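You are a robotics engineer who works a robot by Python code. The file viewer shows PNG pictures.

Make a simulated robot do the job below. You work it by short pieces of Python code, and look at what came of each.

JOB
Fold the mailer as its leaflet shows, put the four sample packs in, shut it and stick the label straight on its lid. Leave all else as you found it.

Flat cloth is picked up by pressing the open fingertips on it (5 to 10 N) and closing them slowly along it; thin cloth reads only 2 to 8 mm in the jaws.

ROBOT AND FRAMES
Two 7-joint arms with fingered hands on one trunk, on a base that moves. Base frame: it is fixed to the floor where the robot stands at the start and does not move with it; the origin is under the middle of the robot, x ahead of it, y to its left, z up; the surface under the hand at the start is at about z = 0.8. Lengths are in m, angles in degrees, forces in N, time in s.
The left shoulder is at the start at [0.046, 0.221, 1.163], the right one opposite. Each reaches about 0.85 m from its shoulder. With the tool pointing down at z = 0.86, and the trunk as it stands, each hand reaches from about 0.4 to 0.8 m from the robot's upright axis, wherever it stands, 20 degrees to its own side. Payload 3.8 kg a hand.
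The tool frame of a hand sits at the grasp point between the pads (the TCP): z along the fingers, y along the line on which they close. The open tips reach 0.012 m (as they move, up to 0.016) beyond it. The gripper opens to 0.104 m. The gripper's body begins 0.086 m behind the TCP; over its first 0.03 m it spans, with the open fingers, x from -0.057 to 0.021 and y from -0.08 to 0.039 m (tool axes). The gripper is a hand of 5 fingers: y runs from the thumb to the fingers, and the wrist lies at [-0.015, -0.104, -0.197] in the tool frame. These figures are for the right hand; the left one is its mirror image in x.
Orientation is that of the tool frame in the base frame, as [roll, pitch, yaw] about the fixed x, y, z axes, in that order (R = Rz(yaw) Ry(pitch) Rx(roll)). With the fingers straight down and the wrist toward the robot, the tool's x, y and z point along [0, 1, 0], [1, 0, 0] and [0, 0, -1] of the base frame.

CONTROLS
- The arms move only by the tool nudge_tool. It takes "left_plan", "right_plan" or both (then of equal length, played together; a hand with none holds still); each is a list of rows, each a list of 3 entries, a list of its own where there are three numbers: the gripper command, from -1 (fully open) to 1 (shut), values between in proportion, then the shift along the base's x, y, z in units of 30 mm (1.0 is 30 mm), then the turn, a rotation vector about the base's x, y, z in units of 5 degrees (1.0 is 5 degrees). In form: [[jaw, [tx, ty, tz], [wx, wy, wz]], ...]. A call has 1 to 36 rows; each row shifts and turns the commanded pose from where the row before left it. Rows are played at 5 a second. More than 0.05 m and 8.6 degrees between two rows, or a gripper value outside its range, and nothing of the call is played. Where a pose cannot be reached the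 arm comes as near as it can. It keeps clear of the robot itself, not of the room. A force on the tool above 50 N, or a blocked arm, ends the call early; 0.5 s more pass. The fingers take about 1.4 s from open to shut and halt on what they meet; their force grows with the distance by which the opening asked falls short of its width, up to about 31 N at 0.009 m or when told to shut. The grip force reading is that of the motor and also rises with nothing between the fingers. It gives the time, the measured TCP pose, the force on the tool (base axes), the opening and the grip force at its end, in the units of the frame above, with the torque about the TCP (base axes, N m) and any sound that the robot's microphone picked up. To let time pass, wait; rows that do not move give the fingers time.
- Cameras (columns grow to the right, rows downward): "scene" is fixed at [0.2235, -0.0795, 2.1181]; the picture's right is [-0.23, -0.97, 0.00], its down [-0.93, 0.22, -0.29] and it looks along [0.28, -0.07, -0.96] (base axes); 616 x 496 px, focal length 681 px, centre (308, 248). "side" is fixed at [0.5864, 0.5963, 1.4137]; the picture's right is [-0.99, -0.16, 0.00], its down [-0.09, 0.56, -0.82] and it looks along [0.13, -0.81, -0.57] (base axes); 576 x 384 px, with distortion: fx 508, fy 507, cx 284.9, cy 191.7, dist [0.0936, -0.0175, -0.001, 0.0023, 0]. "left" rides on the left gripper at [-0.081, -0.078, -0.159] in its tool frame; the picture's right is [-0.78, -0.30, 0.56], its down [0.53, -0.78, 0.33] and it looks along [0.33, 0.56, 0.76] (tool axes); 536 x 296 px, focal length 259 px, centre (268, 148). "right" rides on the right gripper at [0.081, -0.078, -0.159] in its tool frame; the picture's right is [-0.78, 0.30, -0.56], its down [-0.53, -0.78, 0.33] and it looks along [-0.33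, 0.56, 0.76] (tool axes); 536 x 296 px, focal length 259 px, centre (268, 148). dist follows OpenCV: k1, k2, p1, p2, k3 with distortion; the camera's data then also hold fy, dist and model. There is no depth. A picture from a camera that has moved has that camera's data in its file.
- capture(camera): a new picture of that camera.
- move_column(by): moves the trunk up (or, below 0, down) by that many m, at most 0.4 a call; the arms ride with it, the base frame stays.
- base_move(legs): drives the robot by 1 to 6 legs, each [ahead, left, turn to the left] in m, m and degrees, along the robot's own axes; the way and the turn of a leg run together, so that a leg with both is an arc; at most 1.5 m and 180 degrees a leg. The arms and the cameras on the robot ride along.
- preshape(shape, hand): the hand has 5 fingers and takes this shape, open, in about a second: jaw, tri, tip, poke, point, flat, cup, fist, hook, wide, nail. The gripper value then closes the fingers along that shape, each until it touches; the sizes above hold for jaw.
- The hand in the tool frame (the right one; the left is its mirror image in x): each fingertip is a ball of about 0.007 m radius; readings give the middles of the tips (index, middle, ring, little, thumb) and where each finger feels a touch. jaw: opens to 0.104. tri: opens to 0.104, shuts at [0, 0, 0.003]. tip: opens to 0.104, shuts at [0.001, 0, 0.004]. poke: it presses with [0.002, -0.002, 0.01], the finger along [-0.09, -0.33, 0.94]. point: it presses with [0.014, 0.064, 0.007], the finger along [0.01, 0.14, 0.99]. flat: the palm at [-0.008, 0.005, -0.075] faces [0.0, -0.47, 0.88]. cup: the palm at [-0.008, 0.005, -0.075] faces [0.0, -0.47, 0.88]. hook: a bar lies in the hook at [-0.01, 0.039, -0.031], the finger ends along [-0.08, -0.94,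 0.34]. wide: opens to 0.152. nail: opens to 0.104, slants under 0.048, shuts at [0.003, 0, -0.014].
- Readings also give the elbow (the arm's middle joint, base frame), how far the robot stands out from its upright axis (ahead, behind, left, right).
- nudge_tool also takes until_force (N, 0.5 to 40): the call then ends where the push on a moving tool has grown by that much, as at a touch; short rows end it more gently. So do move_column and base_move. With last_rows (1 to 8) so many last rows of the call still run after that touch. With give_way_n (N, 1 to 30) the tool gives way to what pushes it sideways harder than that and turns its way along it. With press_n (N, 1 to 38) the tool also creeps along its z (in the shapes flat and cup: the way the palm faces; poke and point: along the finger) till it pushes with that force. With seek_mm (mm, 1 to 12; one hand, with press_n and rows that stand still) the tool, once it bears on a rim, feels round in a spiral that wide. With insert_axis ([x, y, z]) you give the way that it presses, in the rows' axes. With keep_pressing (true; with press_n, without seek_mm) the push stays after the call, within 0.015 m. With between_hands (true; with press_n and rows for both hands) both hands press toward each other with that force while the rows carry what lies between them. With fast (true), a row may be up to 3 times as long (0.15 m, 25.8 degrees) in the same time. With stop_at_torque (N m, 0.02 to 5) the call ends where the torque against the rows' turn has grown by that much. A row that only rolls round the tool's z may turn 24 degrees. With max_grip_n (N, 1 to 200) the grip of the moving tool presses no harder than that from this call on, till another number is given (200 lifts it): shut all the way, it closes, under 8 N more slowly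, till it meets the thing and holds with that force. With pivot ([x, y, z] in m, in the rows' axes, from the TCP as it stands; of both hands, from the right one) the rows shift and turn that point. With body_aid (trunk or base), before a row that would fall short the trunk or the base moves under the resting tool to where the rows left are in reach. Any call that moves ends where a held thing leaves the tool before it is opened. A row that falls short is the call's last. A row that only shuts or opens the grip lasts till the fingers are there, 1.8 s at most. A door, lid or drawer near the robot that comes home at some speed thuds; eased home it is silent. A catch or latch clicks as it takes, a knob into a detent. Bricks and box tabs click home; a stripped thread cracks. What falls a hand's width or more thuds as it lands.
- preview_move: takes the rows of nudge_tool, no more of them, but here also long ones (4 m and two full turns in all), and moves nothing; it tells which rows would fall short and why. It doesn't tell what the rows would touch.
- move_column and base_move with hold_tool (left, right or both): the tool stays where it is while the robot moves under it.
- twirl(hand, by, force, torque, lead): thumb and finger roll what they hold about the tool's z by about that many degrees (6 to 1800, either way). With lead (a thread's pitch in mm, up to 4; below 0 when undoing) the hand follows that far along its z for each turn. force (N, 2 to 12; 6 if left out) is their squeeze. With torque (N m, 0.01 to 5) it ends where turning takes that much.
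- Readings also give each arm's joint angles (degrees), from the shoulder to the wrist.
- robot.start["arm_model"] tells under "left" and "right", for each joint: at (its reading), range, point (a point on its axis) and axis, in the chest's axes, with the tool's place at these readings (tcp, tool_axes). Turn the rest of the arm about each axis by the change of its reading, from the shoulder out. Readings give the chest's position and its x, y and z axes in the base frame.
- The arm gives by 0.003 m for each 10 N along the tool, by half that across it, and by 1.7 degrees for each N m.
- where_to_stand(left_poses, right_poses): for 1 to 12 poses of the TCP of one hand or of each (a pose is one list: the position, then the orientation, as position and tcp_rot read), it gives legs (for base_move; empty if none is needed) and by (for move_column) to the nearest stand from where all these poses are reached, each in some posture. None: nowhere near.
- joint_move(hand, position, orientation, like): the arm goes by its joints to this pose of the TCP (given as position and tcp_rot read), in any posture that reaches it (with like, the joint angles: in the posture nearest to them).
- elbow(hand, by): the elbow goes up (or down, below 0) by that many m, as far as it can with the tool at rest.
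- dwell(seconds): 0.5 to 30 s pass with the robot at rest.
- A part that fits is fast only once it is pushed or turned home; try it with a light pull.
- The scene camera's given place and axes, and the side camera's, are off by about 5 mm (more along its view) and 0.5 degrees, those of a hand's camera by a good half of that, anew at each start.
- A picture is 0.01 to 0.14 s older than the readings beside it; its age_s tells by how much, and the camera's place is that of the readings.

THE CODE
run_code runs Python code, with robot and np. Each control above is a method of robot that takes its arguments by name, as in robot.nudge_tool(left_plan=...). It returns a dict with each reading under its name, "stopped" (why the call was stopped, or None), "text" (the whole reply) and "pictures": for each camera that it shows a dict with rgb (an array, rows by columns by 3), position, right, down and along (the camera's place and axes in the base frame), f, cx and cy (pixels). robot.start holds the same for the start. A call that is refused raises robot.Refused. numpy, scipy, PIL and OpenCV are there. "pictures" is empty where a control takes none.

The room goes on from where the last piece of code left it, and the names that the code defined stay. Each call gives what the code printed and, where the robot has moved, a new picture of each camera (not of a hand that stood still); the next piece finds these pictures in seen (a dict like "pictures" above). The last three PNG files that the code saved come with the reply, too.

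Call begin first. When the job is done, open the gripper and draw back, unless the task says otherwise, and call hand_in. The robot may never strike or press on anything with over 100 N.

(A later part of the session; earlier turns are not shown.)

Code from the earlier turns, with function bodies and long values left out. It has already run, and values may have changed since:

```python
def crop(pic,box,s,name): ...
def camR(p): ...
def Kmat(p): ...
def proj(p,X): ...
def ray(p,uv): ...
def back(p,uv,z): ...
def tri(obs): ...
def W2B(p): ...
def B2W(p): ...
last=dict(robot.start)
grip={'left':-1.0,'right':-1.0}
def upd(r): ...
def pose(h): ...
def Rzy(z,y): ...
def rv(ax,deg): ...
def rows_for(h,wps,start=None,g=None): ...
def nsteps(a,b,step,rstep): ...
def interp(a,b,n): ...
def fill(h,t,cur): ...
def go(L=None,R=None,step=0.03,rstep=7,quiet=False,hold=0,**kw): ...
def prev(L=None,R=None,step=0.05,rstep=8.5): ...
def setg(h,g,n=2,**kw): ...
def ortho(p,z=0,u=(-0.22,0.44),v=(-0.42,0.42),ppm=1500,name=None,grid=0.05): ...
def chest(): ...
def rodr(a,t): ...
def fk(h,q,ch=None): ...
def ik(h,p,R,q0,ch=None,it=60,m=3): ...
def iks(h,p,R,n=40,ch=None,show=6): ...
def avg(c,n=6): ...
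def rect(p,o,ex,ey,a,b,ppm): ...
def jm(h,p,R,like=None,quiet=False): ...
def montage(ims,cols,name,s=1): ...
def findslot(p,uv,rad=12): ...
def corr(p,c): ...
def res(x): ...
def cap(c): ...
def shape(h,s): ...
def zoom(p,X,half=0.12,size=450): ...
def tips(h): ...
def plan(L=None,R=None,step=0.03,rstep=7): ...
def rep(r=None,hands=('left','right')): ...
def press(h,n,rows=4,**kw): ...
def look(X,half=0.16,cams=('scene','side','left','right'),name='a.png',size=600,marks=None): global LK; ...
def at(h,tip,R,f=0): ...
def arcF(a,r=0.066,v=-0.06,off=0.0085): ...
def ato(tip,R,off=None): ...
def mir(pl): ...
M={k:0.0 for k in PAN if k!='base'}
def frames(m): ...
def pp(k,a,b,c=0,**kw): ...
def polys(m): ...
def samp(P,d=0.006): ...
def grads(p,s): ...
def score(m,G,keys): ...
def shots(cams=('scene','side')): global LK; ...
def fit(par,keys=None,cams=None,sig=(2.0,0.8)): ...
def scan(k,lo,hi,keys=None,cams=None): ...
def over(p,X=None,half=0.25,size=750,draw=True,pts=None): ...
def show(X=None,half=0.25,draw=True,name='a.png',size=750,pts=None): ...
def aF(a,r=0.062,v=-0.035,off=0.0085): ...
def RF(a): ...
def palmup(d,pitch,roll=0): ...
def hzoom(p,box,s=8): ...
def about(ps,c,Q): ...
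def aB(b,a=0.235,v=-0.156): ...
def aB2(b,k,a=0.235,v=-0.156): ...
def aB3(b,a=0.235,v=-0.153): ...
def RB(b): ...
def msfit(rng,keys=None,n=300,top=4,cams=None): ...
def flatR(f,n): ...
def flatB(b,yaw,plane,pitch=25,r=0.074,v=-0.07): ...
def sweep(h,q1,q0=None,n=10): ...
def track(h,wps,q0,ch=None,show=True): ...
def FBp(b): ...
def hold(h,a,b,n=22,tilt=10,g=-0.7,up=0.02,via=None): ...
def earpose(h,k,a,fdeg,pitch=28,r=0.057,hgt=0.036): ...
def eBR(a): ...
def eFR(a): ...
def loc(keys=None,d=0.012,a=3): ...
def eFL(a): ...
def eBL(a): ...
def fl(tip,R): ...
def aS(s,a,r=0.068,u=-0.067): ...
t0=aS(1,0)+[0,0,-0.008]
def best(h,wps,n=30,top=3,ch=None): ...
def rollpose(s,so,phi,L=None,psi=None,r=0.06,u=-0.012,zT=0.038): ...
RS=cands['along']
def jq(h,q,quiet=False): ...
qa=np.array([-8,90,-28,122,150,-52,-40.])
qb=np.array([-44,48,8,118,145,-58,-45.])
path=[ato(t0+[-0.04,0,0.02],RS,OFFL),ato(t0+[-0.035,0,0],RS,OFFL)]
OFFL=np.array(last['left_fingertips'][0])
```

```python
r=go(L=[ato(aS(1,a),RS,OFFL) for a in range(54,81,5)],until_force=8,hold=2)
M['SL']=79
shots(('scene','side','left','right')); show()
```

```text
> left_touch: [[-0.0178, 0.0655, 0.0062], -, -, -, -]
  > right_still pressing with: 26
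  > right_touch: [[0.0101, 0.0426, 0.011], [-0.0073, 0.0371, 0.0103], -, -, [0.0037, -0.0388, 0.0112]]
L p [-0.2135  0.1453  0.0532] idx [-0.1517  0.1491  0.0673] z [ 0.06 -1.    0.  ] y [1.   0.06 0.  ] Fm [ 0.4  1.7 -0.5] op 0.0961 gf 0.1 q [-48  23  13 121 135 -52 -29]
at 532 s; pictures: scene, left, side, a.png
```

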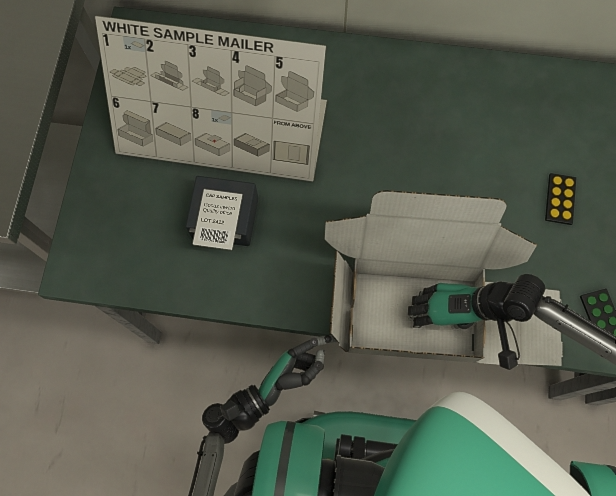

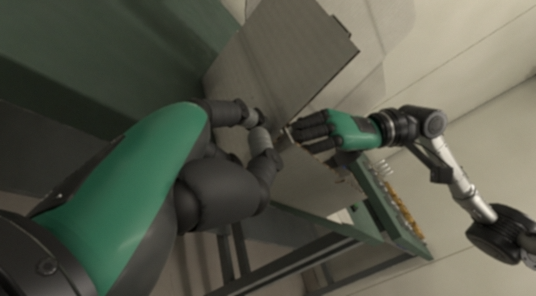

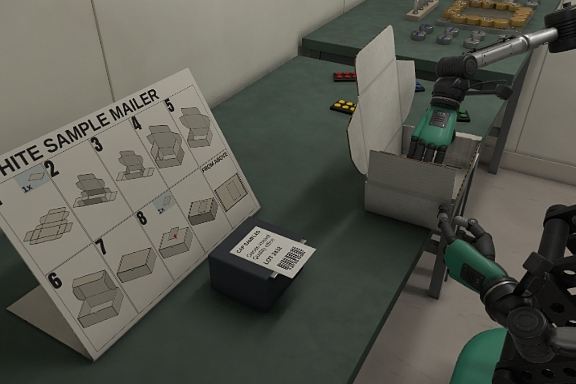

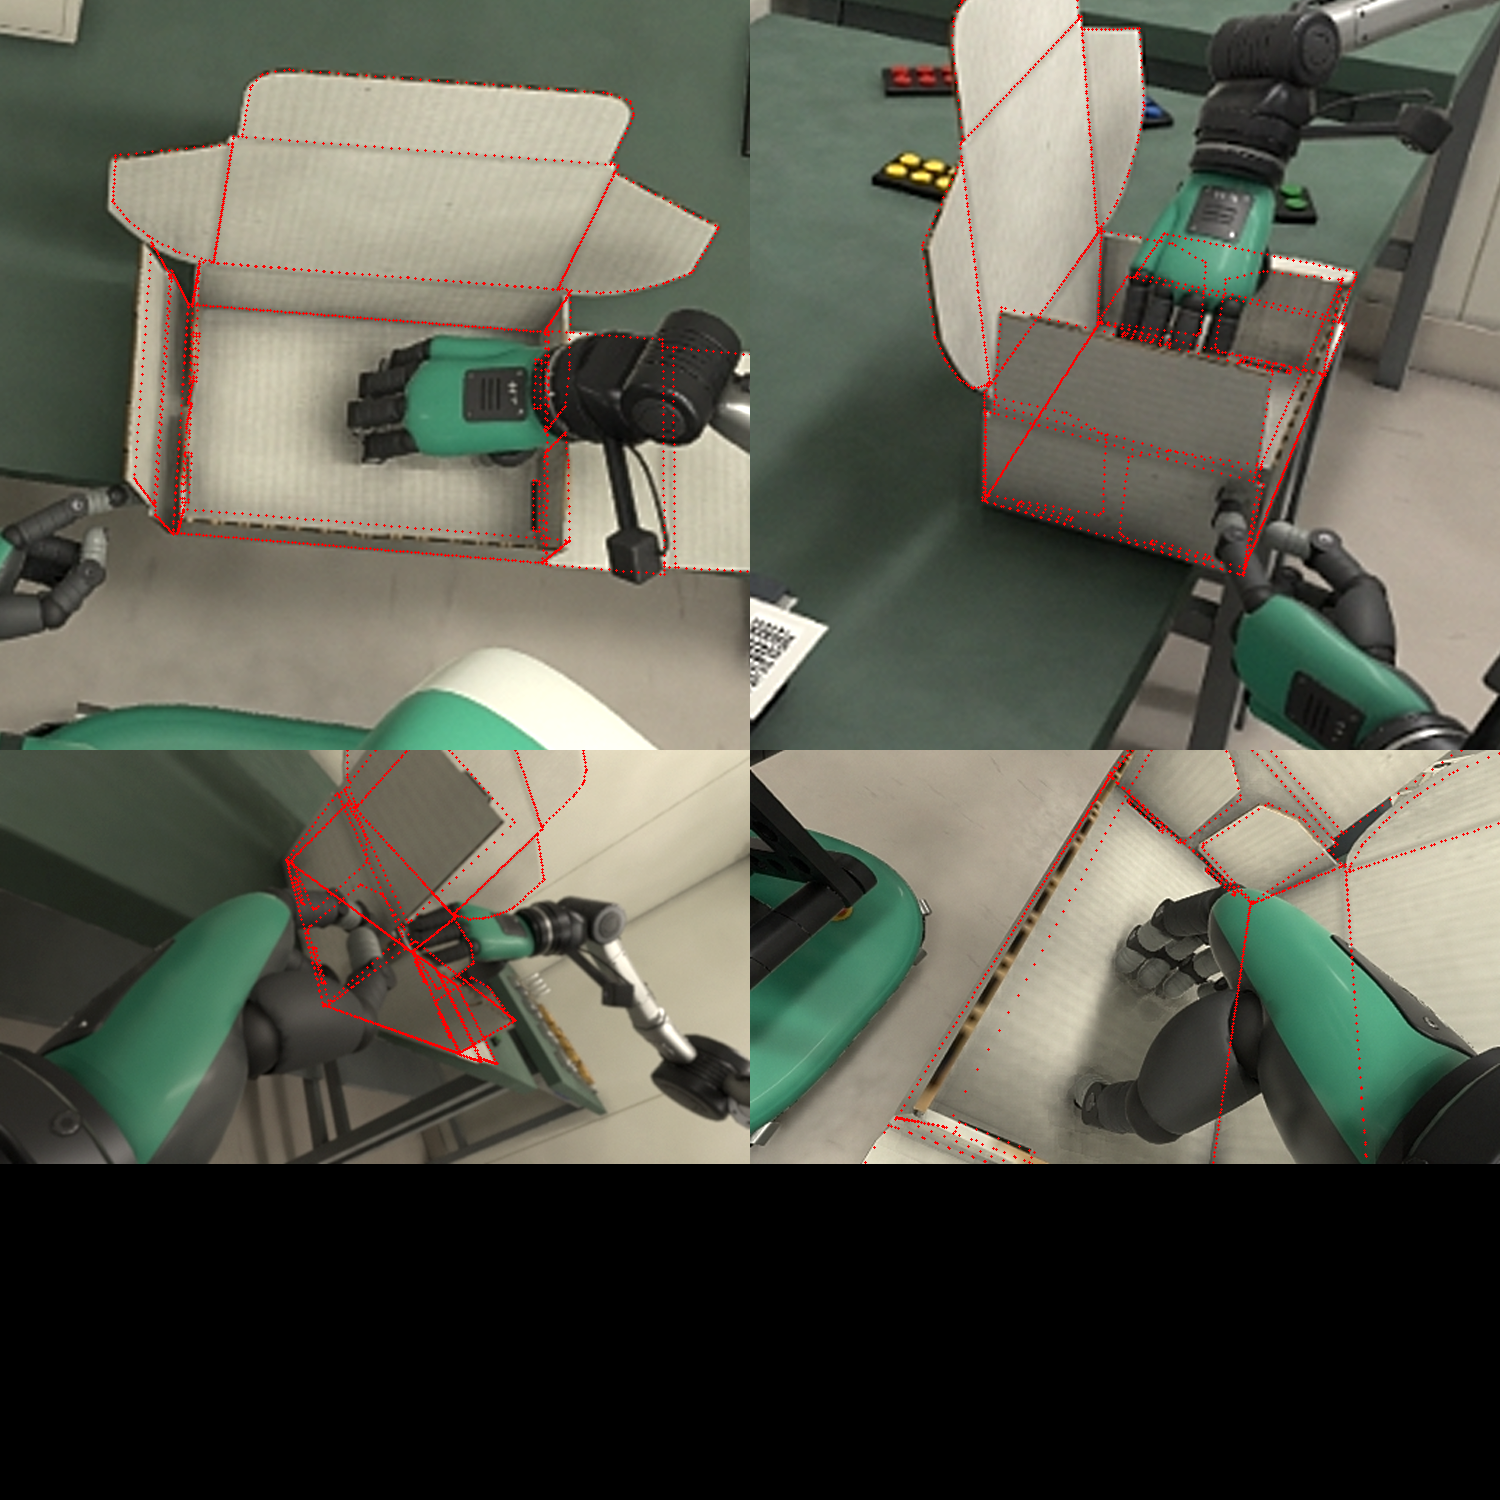

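```python
r=go(L=[ato(aS(1,a),RS,OFFL) for a in range(82,101,2)],until_force=3.5,hold=2)
M['SL']=90
shots(('scene','side','left','right')); scan('SL',80,100,['SL','IL'],['scene','side']) ; show()
```

```text
STOPPED: stopped in row 9 (left hand): the force on the tool changed by as much as was asked; the commanded pose now lies on the row's line, as far along as the tool got
  > left_touch: [[-0.0142, 0.062, 0.0052], -, -, -, -]
  > right_still pressing with: 26
  > right_touch: [[0.0095, 0.0406, 0.0112], [-0.0068, 0.038, 0.0115], -, -, [0.0039, -0.0389, 0.0115]]
L p [-0.213   0.1286  0.0574] idx [-0.1498  0.1319  0.0718] z [ 0.06 -1.    0.  ] y [1.   0.06 0.  ] F [-0.2  2.7 -1.8] op 0.0001 gf 0.0 q [-49  24  11 123 134 -49 -29]
SL 87.0
at 534 s; pictures: scene, left, side, a.png
```

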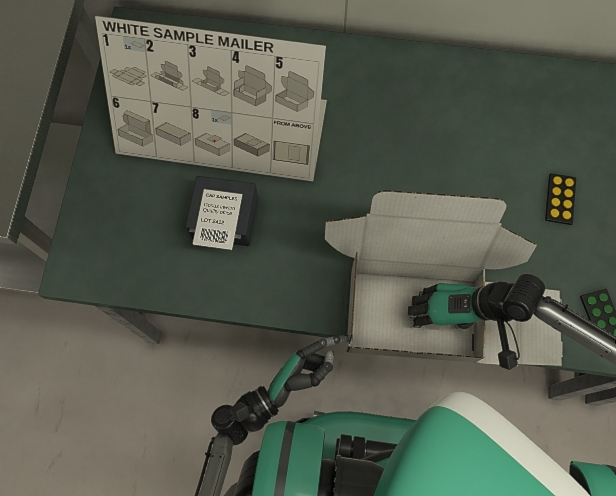

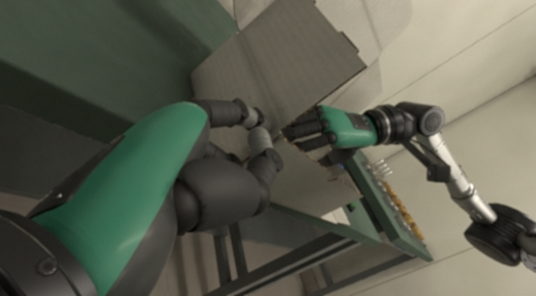

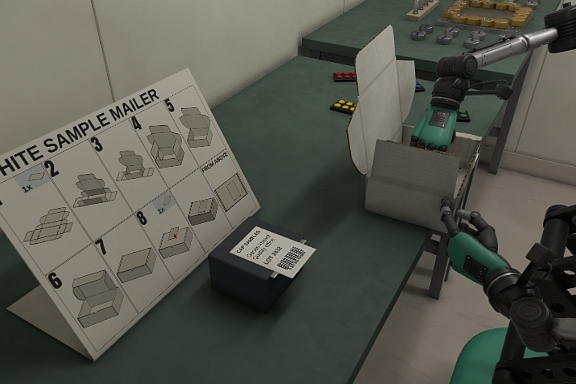

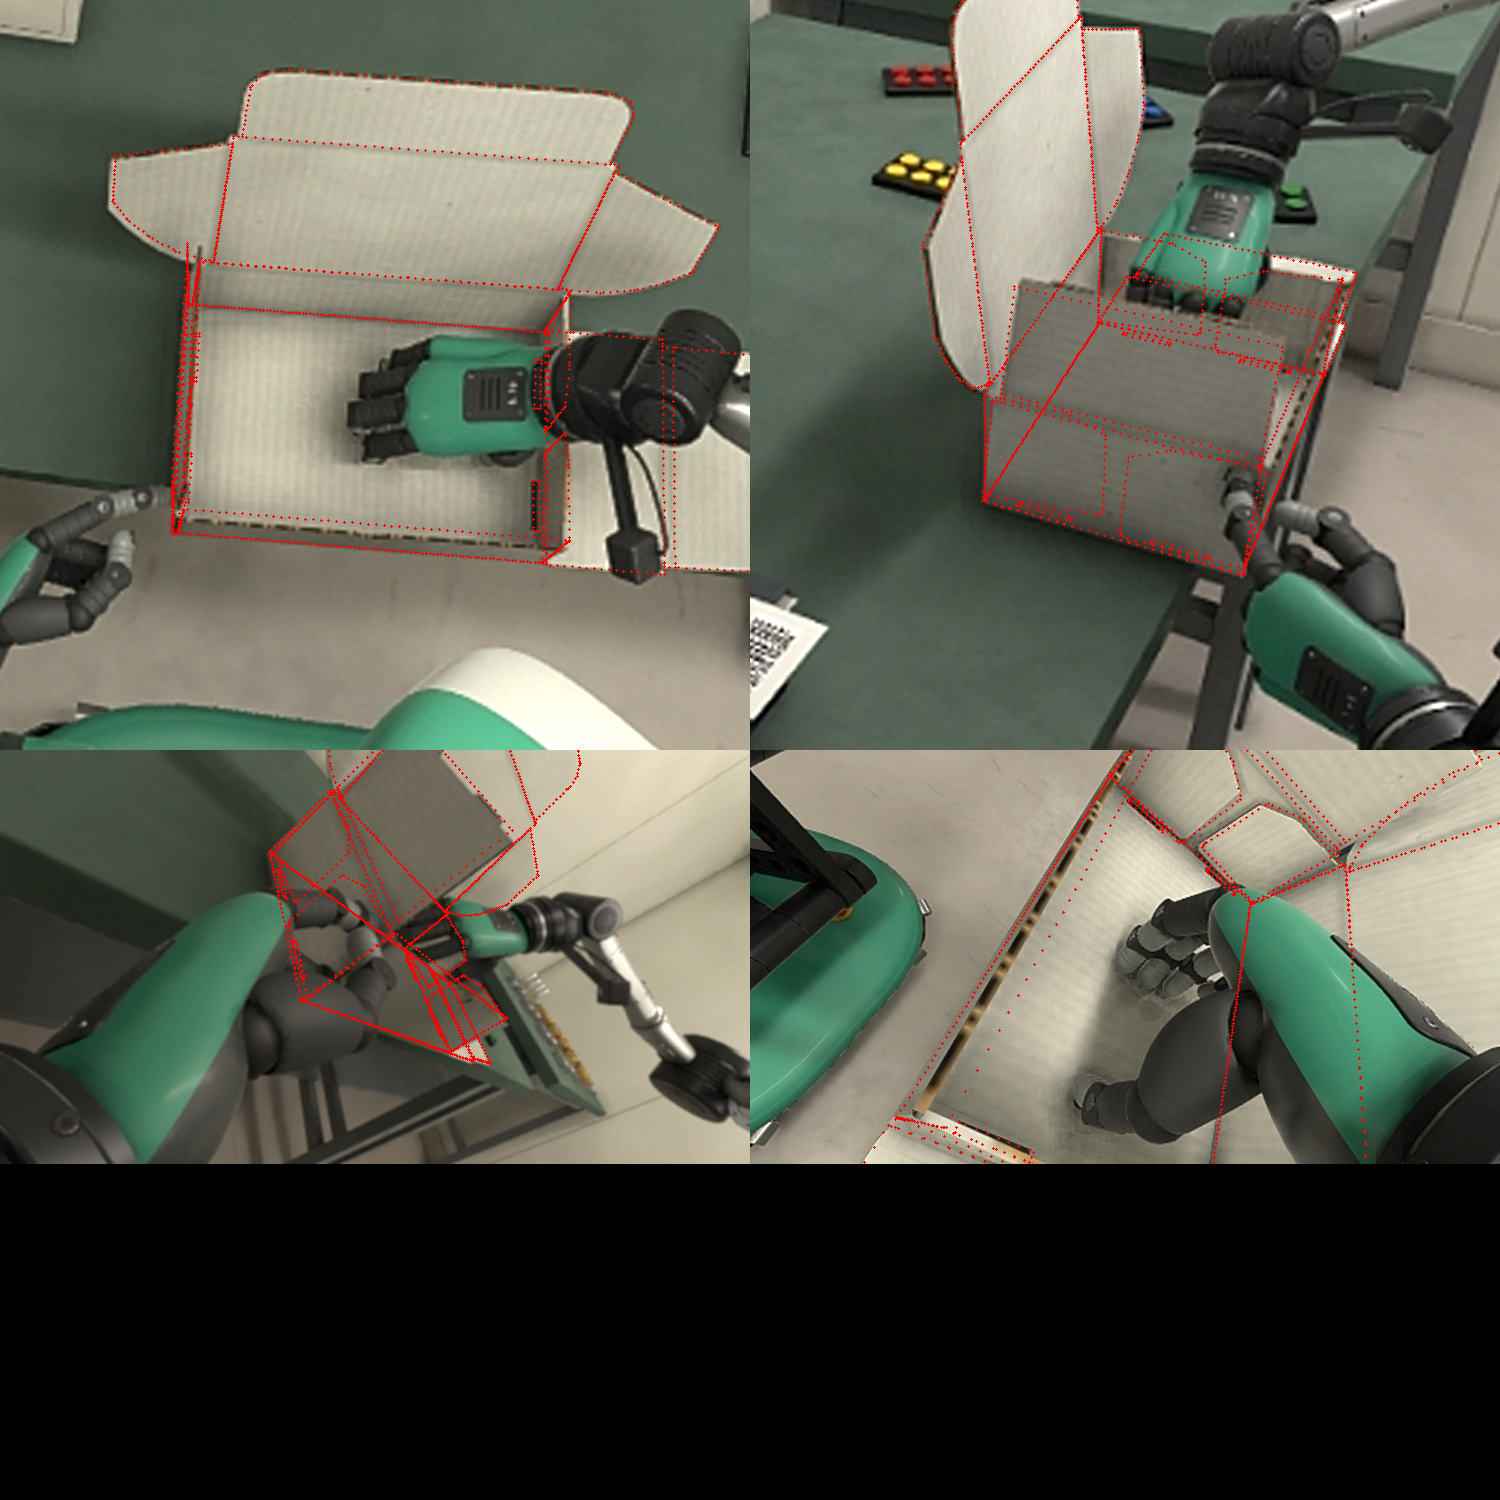

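```python
r=go(L=[ato(aS(1,a),RS,OFFL) for a in range(86,44,-6)],hold=2)
p,R=pose('left')
r=go(L=p+[-0.03,0.05,0.0])
shots(('scene','side','left','right')); scan('SL',40,100,['SL','IL'],['scene','side']) ; show()
```

```text
> right_still pressing with: 26
  > right_touch: [[0.0103, 0.0412, 0.0111], [-0.0072, 0.038, 0.0114], -, -, [0.0034, -0.0389, 0.0104]]
L p [-0.2162  0.1725  0.0368] idx [-0.153   0.1752  0.0513] z [ 0.05 -1.   -0.01] y [1.   0.05 0.  ] Fm [-0.   0.4  0.2] op 0.0001 gf 0.1 q [-47  24  16 115 137 -57 -30]
  > right_still pressing with: 26
  > right_touch: [[0.0088, 0.0427, 0.0107], [-0.0072, 0.0383, 0.0106], -, -, [0.0044, -0.0387, 0.0109]]
L p [-0.2479  0.2241  0.0361] idx [-0.1847  0.2269  0.0506] z [ 0.05 -1.   -0.01] y [1.   0.05 0.  ] F [0.  0.4 0.2] op 0.0001 gf 0.0 q [-50  21  25 111 138 -68 -29]
SL 55.0
at 537 s; pictures: scene, left, side, a.png
```

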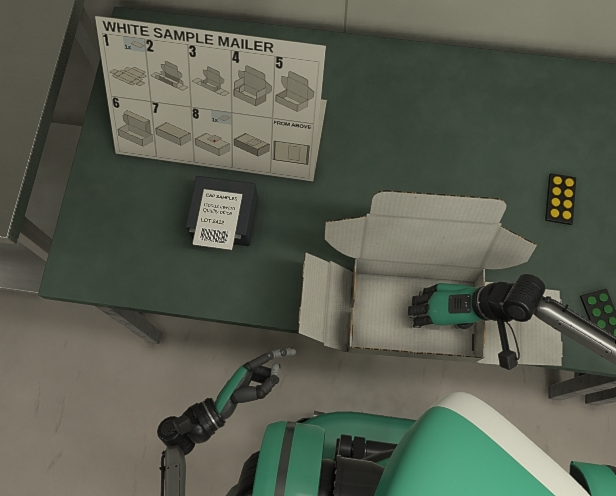

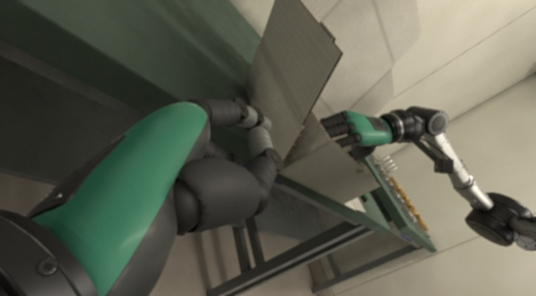

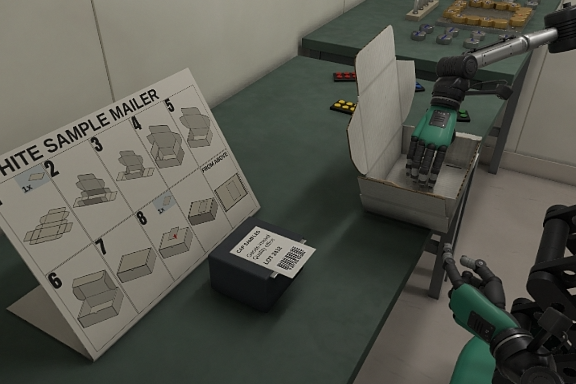

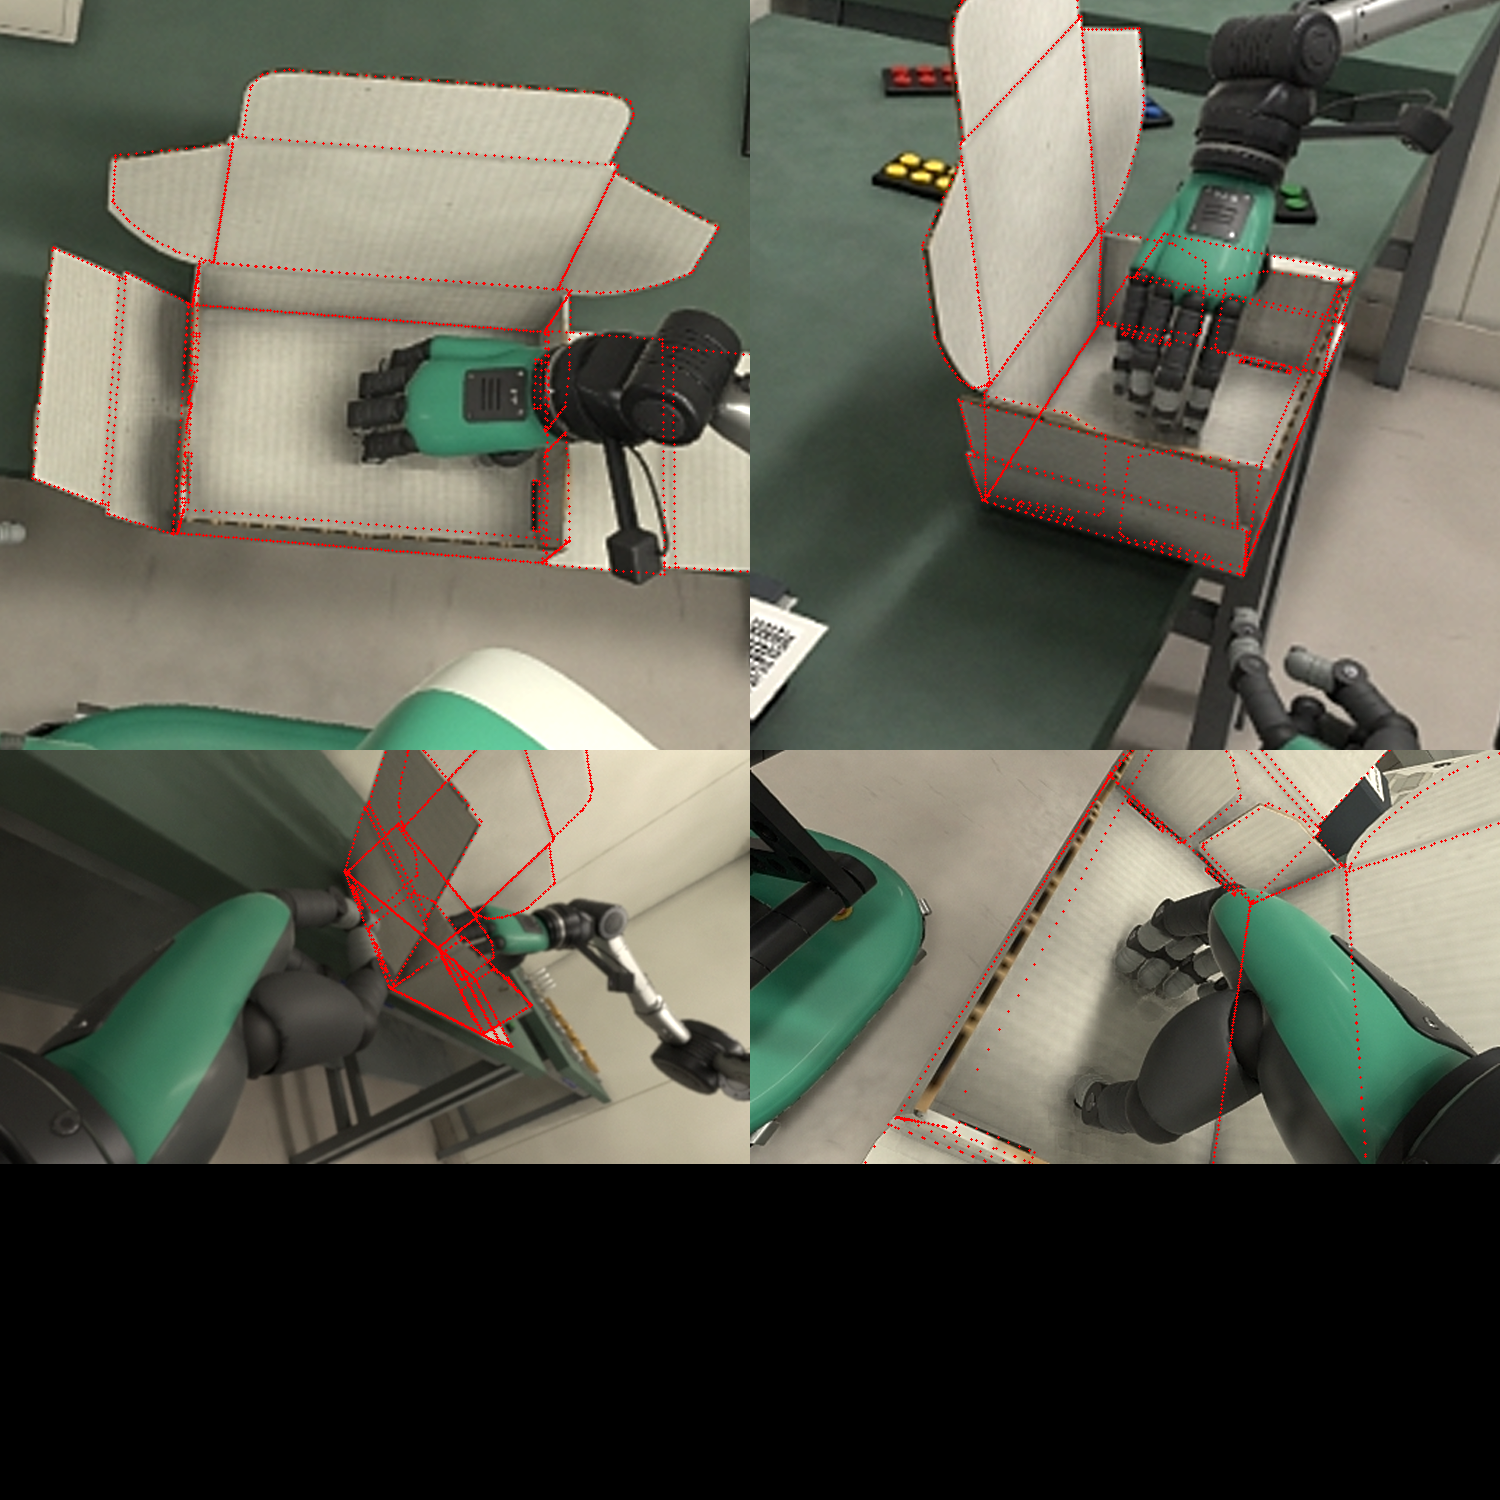

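```python
for a in [(45,0,0.10,45),(55,0,0.10,45),(70,0,0.10,48),(90,0,0.10,50),(90,30,0.10,50),(90,60),(90,90),(90,120),(90,140),(90,160),(90,175)]:
    (p,R,g),L,psi=rollpose(1,*a); print(a,np.round(p,4),round(g,2),round(L,3),round(psi,1),'thumb',np.round(p-R[:,1]*L/2,3),'wrist',np.round(p+R@[0.015,-0.104,-0.197],3))
```

```text
(45, 0, 0.1, 45) [-0.1032  0.2754  0.0666] -0.63 0.1 45 thumb [-0.105  0.311  0.031] wrist [-0.1    0.489  0.132]
(55, 0, 0.1, 45) [-0.1022  0.257   0.084 ] -0.63 0.1 45 thumb [-0.104  0.292  0.049] wrist [-0.099  0.47   0.15 ]
(70, 0, 0.1, 48) [-0.1004  0.2228  0.1015] -0.63 0.1 48 thumb [-0.102  0.256  0.064] wrist [-0.097  0.439  0.156]
(90, 0, 0.1, 50) [-0.0977  0.1725  0.1119] -0.63 0.1 50 thumb [-0.099  0.205  0.074] wrist [-0.094  0.391  0.159]
(90, 30, 0.1, 50) [-0.0959  0.1396  0.1079] -0.63 0.1 50 thumb [-0.098  0.172  0.07 ] wrist [-0.093  0.358  0.155]
(90, 60) [-0.0943  0.111   0.0848] -0.69 0.103 54.2 thumb [-0.096  0.141  0.043] wrist [-0.091  0.332  0.116]
(90, 90) [-0.0939  0.1034  0.0706] -0.47 0.091 35.9 thumb [-0.096  0.14   0.044] wrist [-0.09   0.304  0.169]
(90, 120) [-0.0939  0.1037  0.0548] -0.14 0.074 16.3 thumb [-0.096  0.139  0.044] wrist [-0.087  0.259  0.215]
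(90, 140) [-0.0942  0.1081  0.0454] 0.12 0.061 1.8 thumb [-0.096  0.138  0.044] wrist [-0.085  0.219  0.239]
(90, 160) [-0.0946  0.1152  0.0382] 0.4 0.046 -15.4 thumb [-0.096  0.137  0.044] wrist [-0.082  0.164  0.256]
(90, 175) [-0.0949  0.1216  0.0346] 0.61 0.035 -32.2 thumb [-0.096  0.136  0.044] wrist [-0.079  0.105  0.257]
at 537 s; pictures: none, as the robot has not moved
```

```python
W0=rollpose(1,45,0,0.10,45)[0]
R0=W0[1]; p,R=pose('left')
pre=[(np.array([-0.24,0.30,0.10]),R),(np.array([-0.16,0.32,0.11]),R0),(W0[0]+[0,0.01,0.005],R0)]
rw=[rollpose(1,*a)[0][:2] for a in [(55,0,0.10,45),(90,0,0.10,50),(90,30,0.10,50),(90,60),(90,90),(90,120),(90,140),(90,175,0.02,0)]]
q=track('left',pre+rw,last['left_joint angles'])
prev(L=pre)
```

```text
[-46  20  42 111 137 -79 -14] err 0.0000 el [-0.62  0.32  0.18]
[ -16   48   29   97  134 -101  -89] err 0.0000 el [-0.47  0.43  0.18]
[ -3  52   8  88 135 -92 -95] err 0.0000 el [-0.42  0.44  0.18]
[ -4  53   7  95 136 -87 -93] err 0.0000 el [-0.43  0.44  0.18]
[ -2  49   2 105 135 -77 -87] err 0.0000 el [-0.42  0.43  0.16]
[  0  47  -2 108 132 -73 -86] err 0.0000 el [-0.42  0.42  0.16]
[  1  41  -7 105 131 -72 -90] err 0.0000 el [-0.41  0.4   0.14]
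[  6  50 -13 113 117 -64 -77] err 0.0000 el [-0.4   0.43  0.17]
[ 18  56 -25 119  98 -63 -57] err 0.0000 el [-0.36  0.44  0.19]
[ 28  54 -34 122  83 -71 -43] err 0.0001 el [-0.33  0.43  0.2 ]
[ 27  55 -35 120  82 -70 -45] err 0.0000 el [-0.34  0.44  0.2 ]
worst margin 14.0
every row is in reach
left fingertips at the last pose, as now bent (base frame): [[0.489, -0.101, 0.915], [0.539, -0.022, 0.906], [0.555, -0.022, 0.908], [0.567, -0.023, 0.912], [0.498, -0.06, 0.912]]
at 537 s; pictures: scene, side
```

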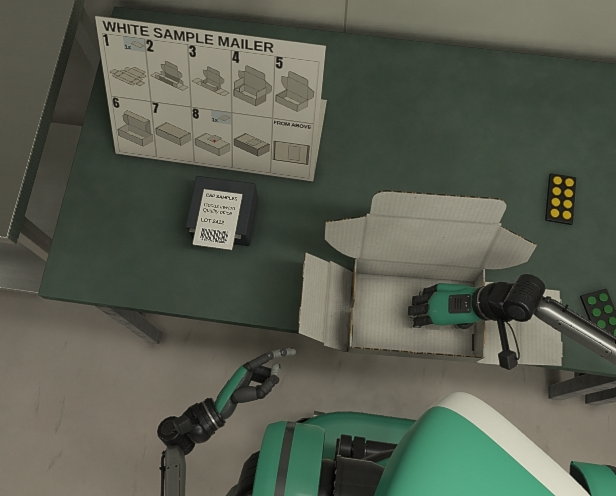

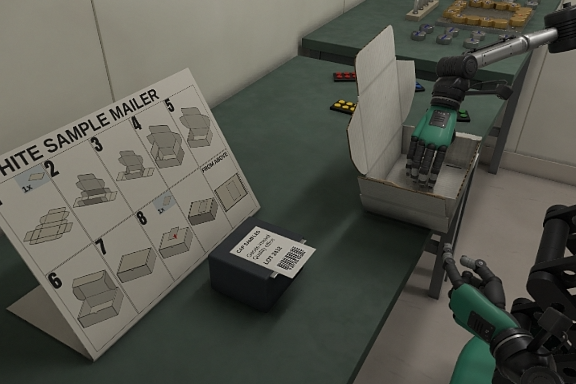

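```python
go(L=pre[:2],until_force=10)
shape('left','jaw'); grip['left']=W0[2]
go(L=pre[2],until_force=6,hold=2)
shots(('scene','side','left')); show()
```

```text
> right_still pressing with: 26
  > right_touch: [[0.0103, 0.0414, 0.011], [-0.0076, 0.038, 0.0112], -, -, [0.0036, -0.0395, 0.0114]]
L p [-0.1581  0.3179  0.1103] idx [-0.17    0.272   0.1546] z [ 0.04 -0.7  -0.71] y [ 0.04 -0.71  0.7 ] F [ 0.1  0.3 -0.3] op 0.0001 gf 0.1 q [ -12   42   30   97  129 -105  -85]
  > right_still pressing with: 26
  > right_touch: [[0.0098, 0.0424, 0.0113], [-0.0073, 0.0379, 0.0103], -, -, [0.0044, -0.0386, 0.011]]
L p [-0.105   0.2864  0.0724] idx [-0.109   0.248   0.1049] z [ 0.04 -0.7  -0.71] y [ 0.04 -0.71  0.71] Fm [ 0.1 -0.  -0. ] op 0.0843 gf 0.0 q [   0   42   16   89  124 -100  -88]
at 549 s; pictures: scene, left, side, a.png
```

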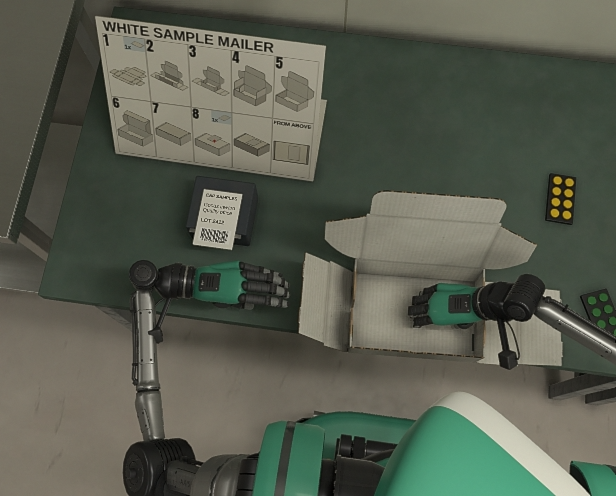

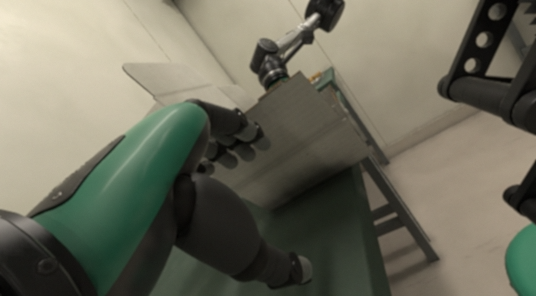

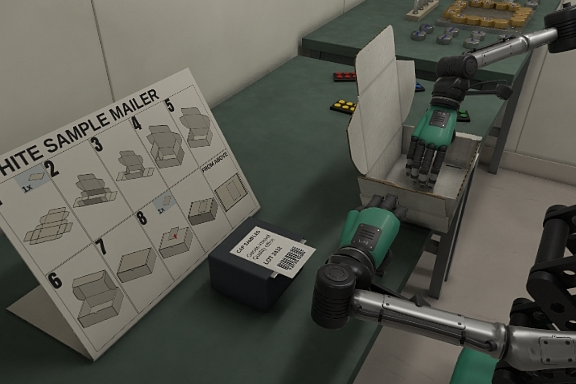

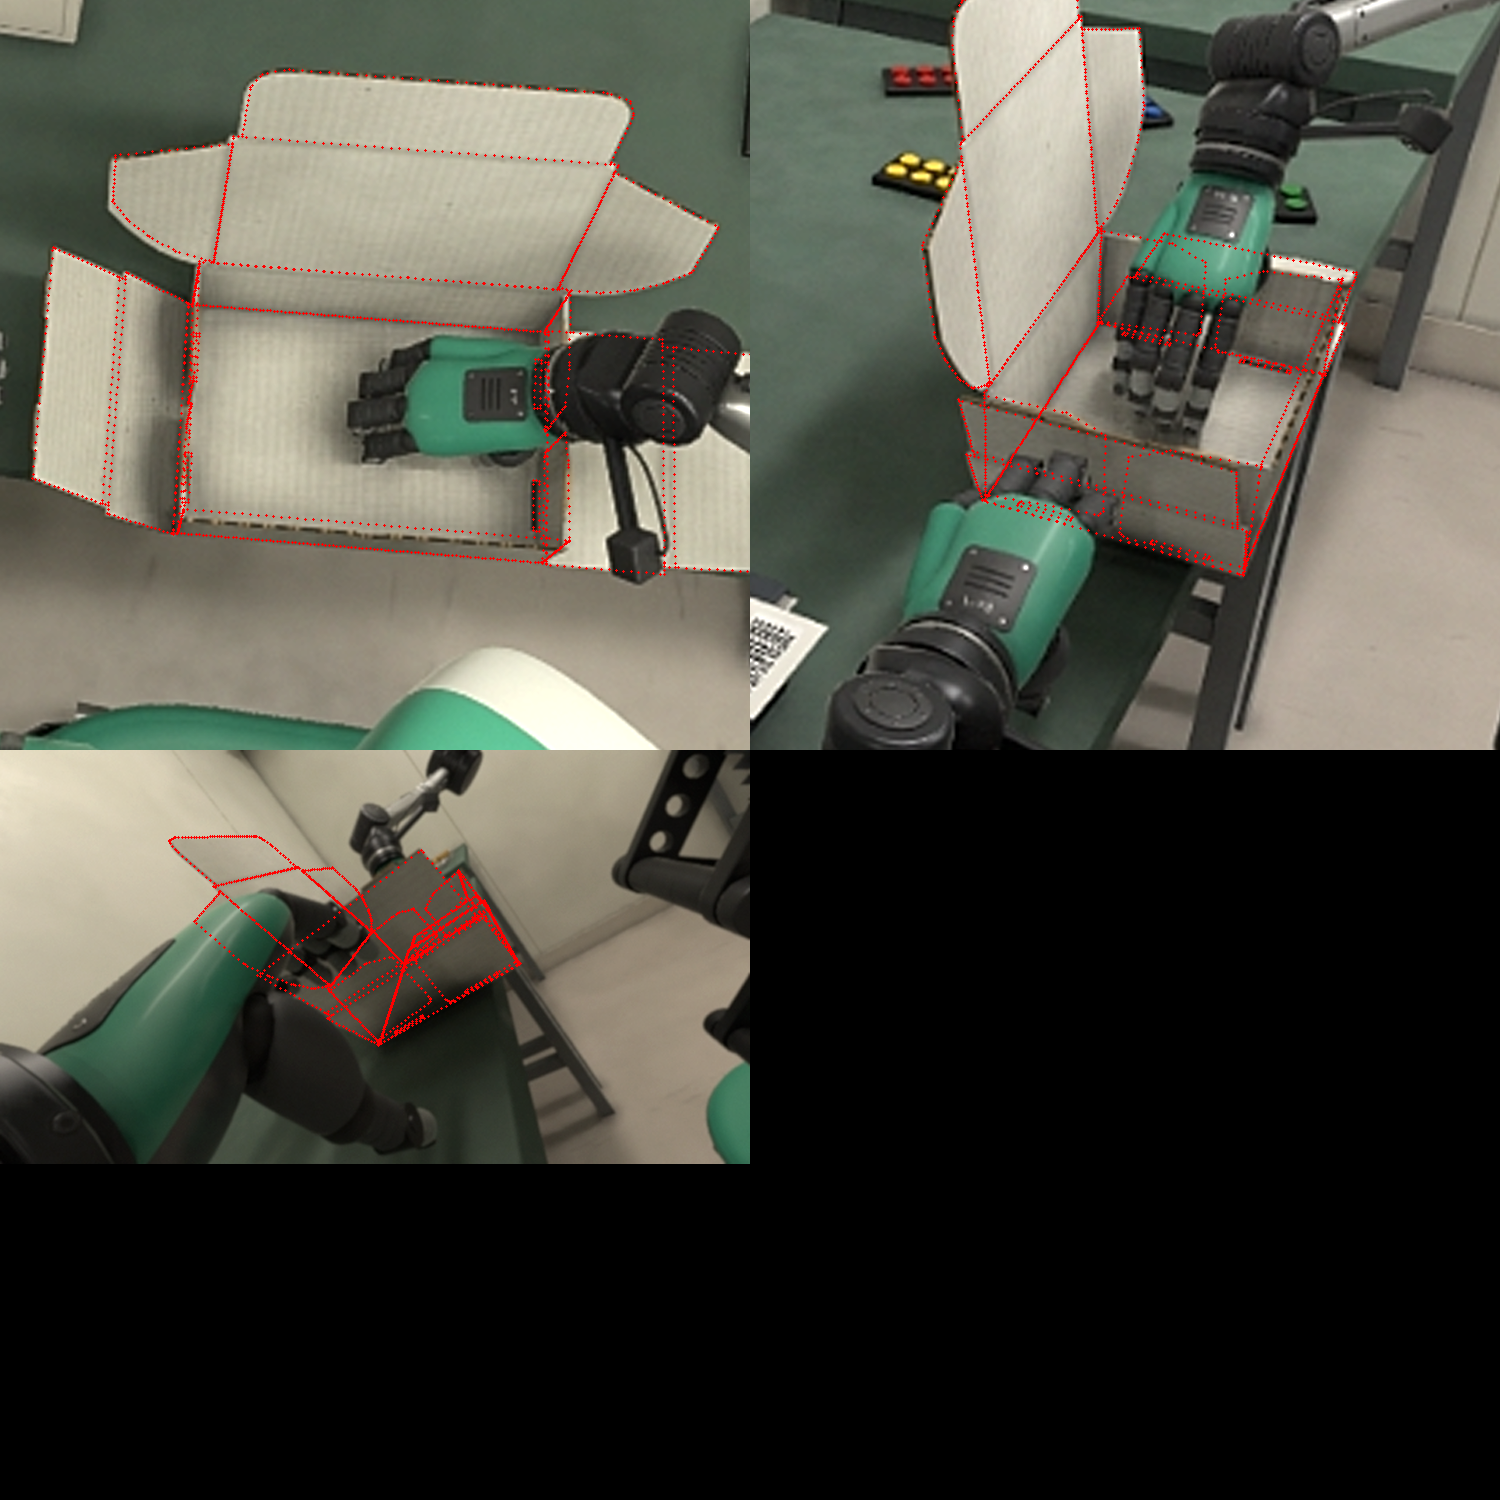

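```python
def runw(h,wps,step=0.012,rstep=5,hold=0,quiet=False,**kw):
    cur=pose(h); g0=grip[h]; W=[]
    for w in wps:
        n=nsteps(cur,(w[0],w[1]),step,rstep); g1=w[2] if len(w)>2 else g0
        for i,(p,R) in enumerate(interp(cur,(w[0],w[1]),n)): W.append((p,R,g0+(g1-g0)*(i+1)/n))
        cur=(w[0],w[1]); g0=g1
    rows=rows_for(h,W)+[[float(g0),[0,0,0],[0,0,0]]]*hold
    for i in range(0,len(rows),36):
        r=upd(robot.nudge_tool(**{h+'_plan':rows[i:i+36]},**kw))
        if r['stopped']: break
    grip[h]=g0 if not r['stopped'] else float(np.clip(1-last[h+'_opening']/0.052,-1,1))
    if not quiet or r['stopped']: rep(r,(h,))
    return r
wp=[rollpose(1,*a)[0] for a in [(52,0,0.10,45),(60,0,0.10,46),(70,0,0.10,48),(80,0,0.10,49),(90,0,0.10,50),(90,15,0.10,50),(90,30,0.10,50),(90,45,0.10,50),(90,55,0.10,52)]]
r=runw('left',wp,hold=2,until_force=10)
M.update(SL=90,sL=27,IL=27)
shots(('scene','side','left','right')); show()
```

```text
> left_touch: [-, [0.01, 0.0522, 0.0117], -, -, -]
  > right_still pressing with: 26
  > right_touch: [[0.0104, 0.0424, 0.0113], [-0.0068, 0.0385, 0.0111], -, -, [0.0035, -0.0383, 0.0113]]
L p [-0.0928  0.1161  0.0905] idx [-0.0973  0.082   0.1275] z [ 0.04 -0.79 -0.61] y [ 0.03 -0.61  0.79] Fm [-0.2  1.7  1.1] op 0.0846 gf 0.1 q [  1  29   3 106 117 -82 -81]
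at 557 s; pictures: scene, left, side, a.png
```

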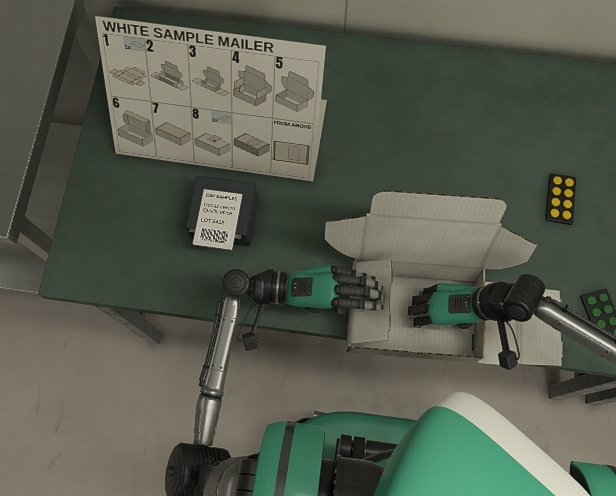

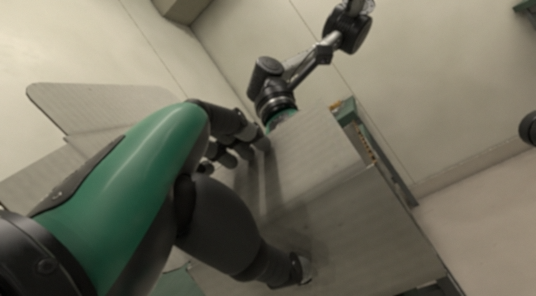

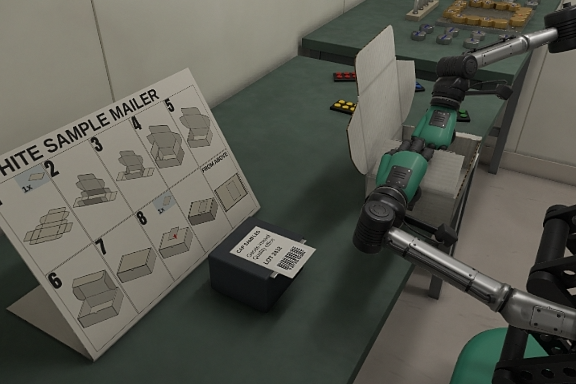

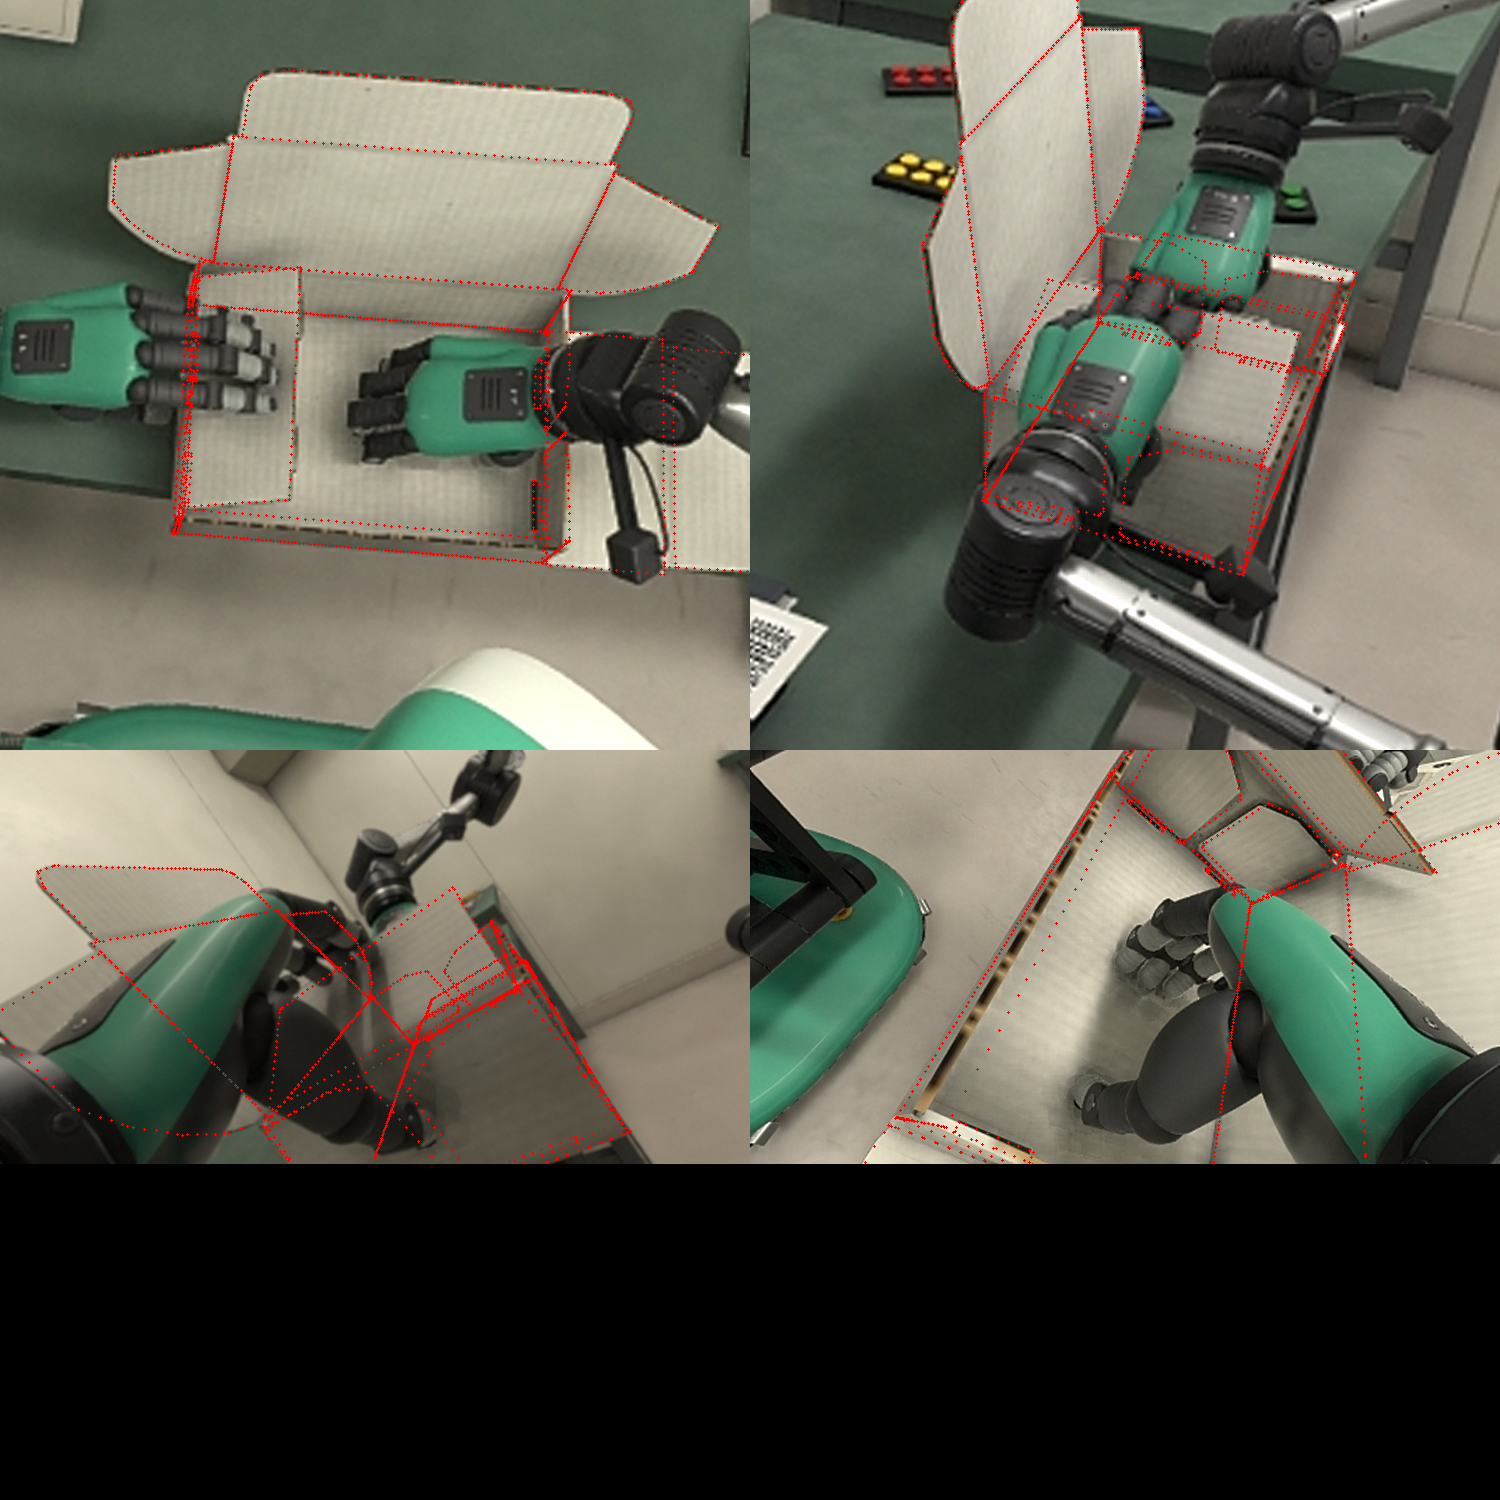

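```python
wp=[rollpose(1,90,ph)[0] for ph in (65,75,85,95,105)]
r=runw('left',wp,hold=2,until_force=8)
M.update(SL=90,sL=52,IL=52)
shots(('scene','side','left','right')); show()
```

```text
> left_touch: [[-0.0065, 0.0365, 0.0075], [0.0113, 0.0378, 0.0085], -, -, [-0.0003, -0.0346, 0.0059]]
  > right_still pressing with: 26
  > right_touch: [[0.0104, 0.0421, 0.0105], [-0.0068, 0.038, 0.011], -, -, [0.0036, -0.0394, 0.0106]]
L p [-0.0939  0.102   0.0622] idx [-0.0976  0.064   0.077 ] z [ 0.02 -0.44 -0.9 ] y [ 0.05 -0.9   0.44] Fm [-0.3  1.3  1.1] op 0.0699 gf 5.3 q [  6  39  -8 116  96 -75 -64]
at 560 s; pictures: scene, left, side, a.png
```

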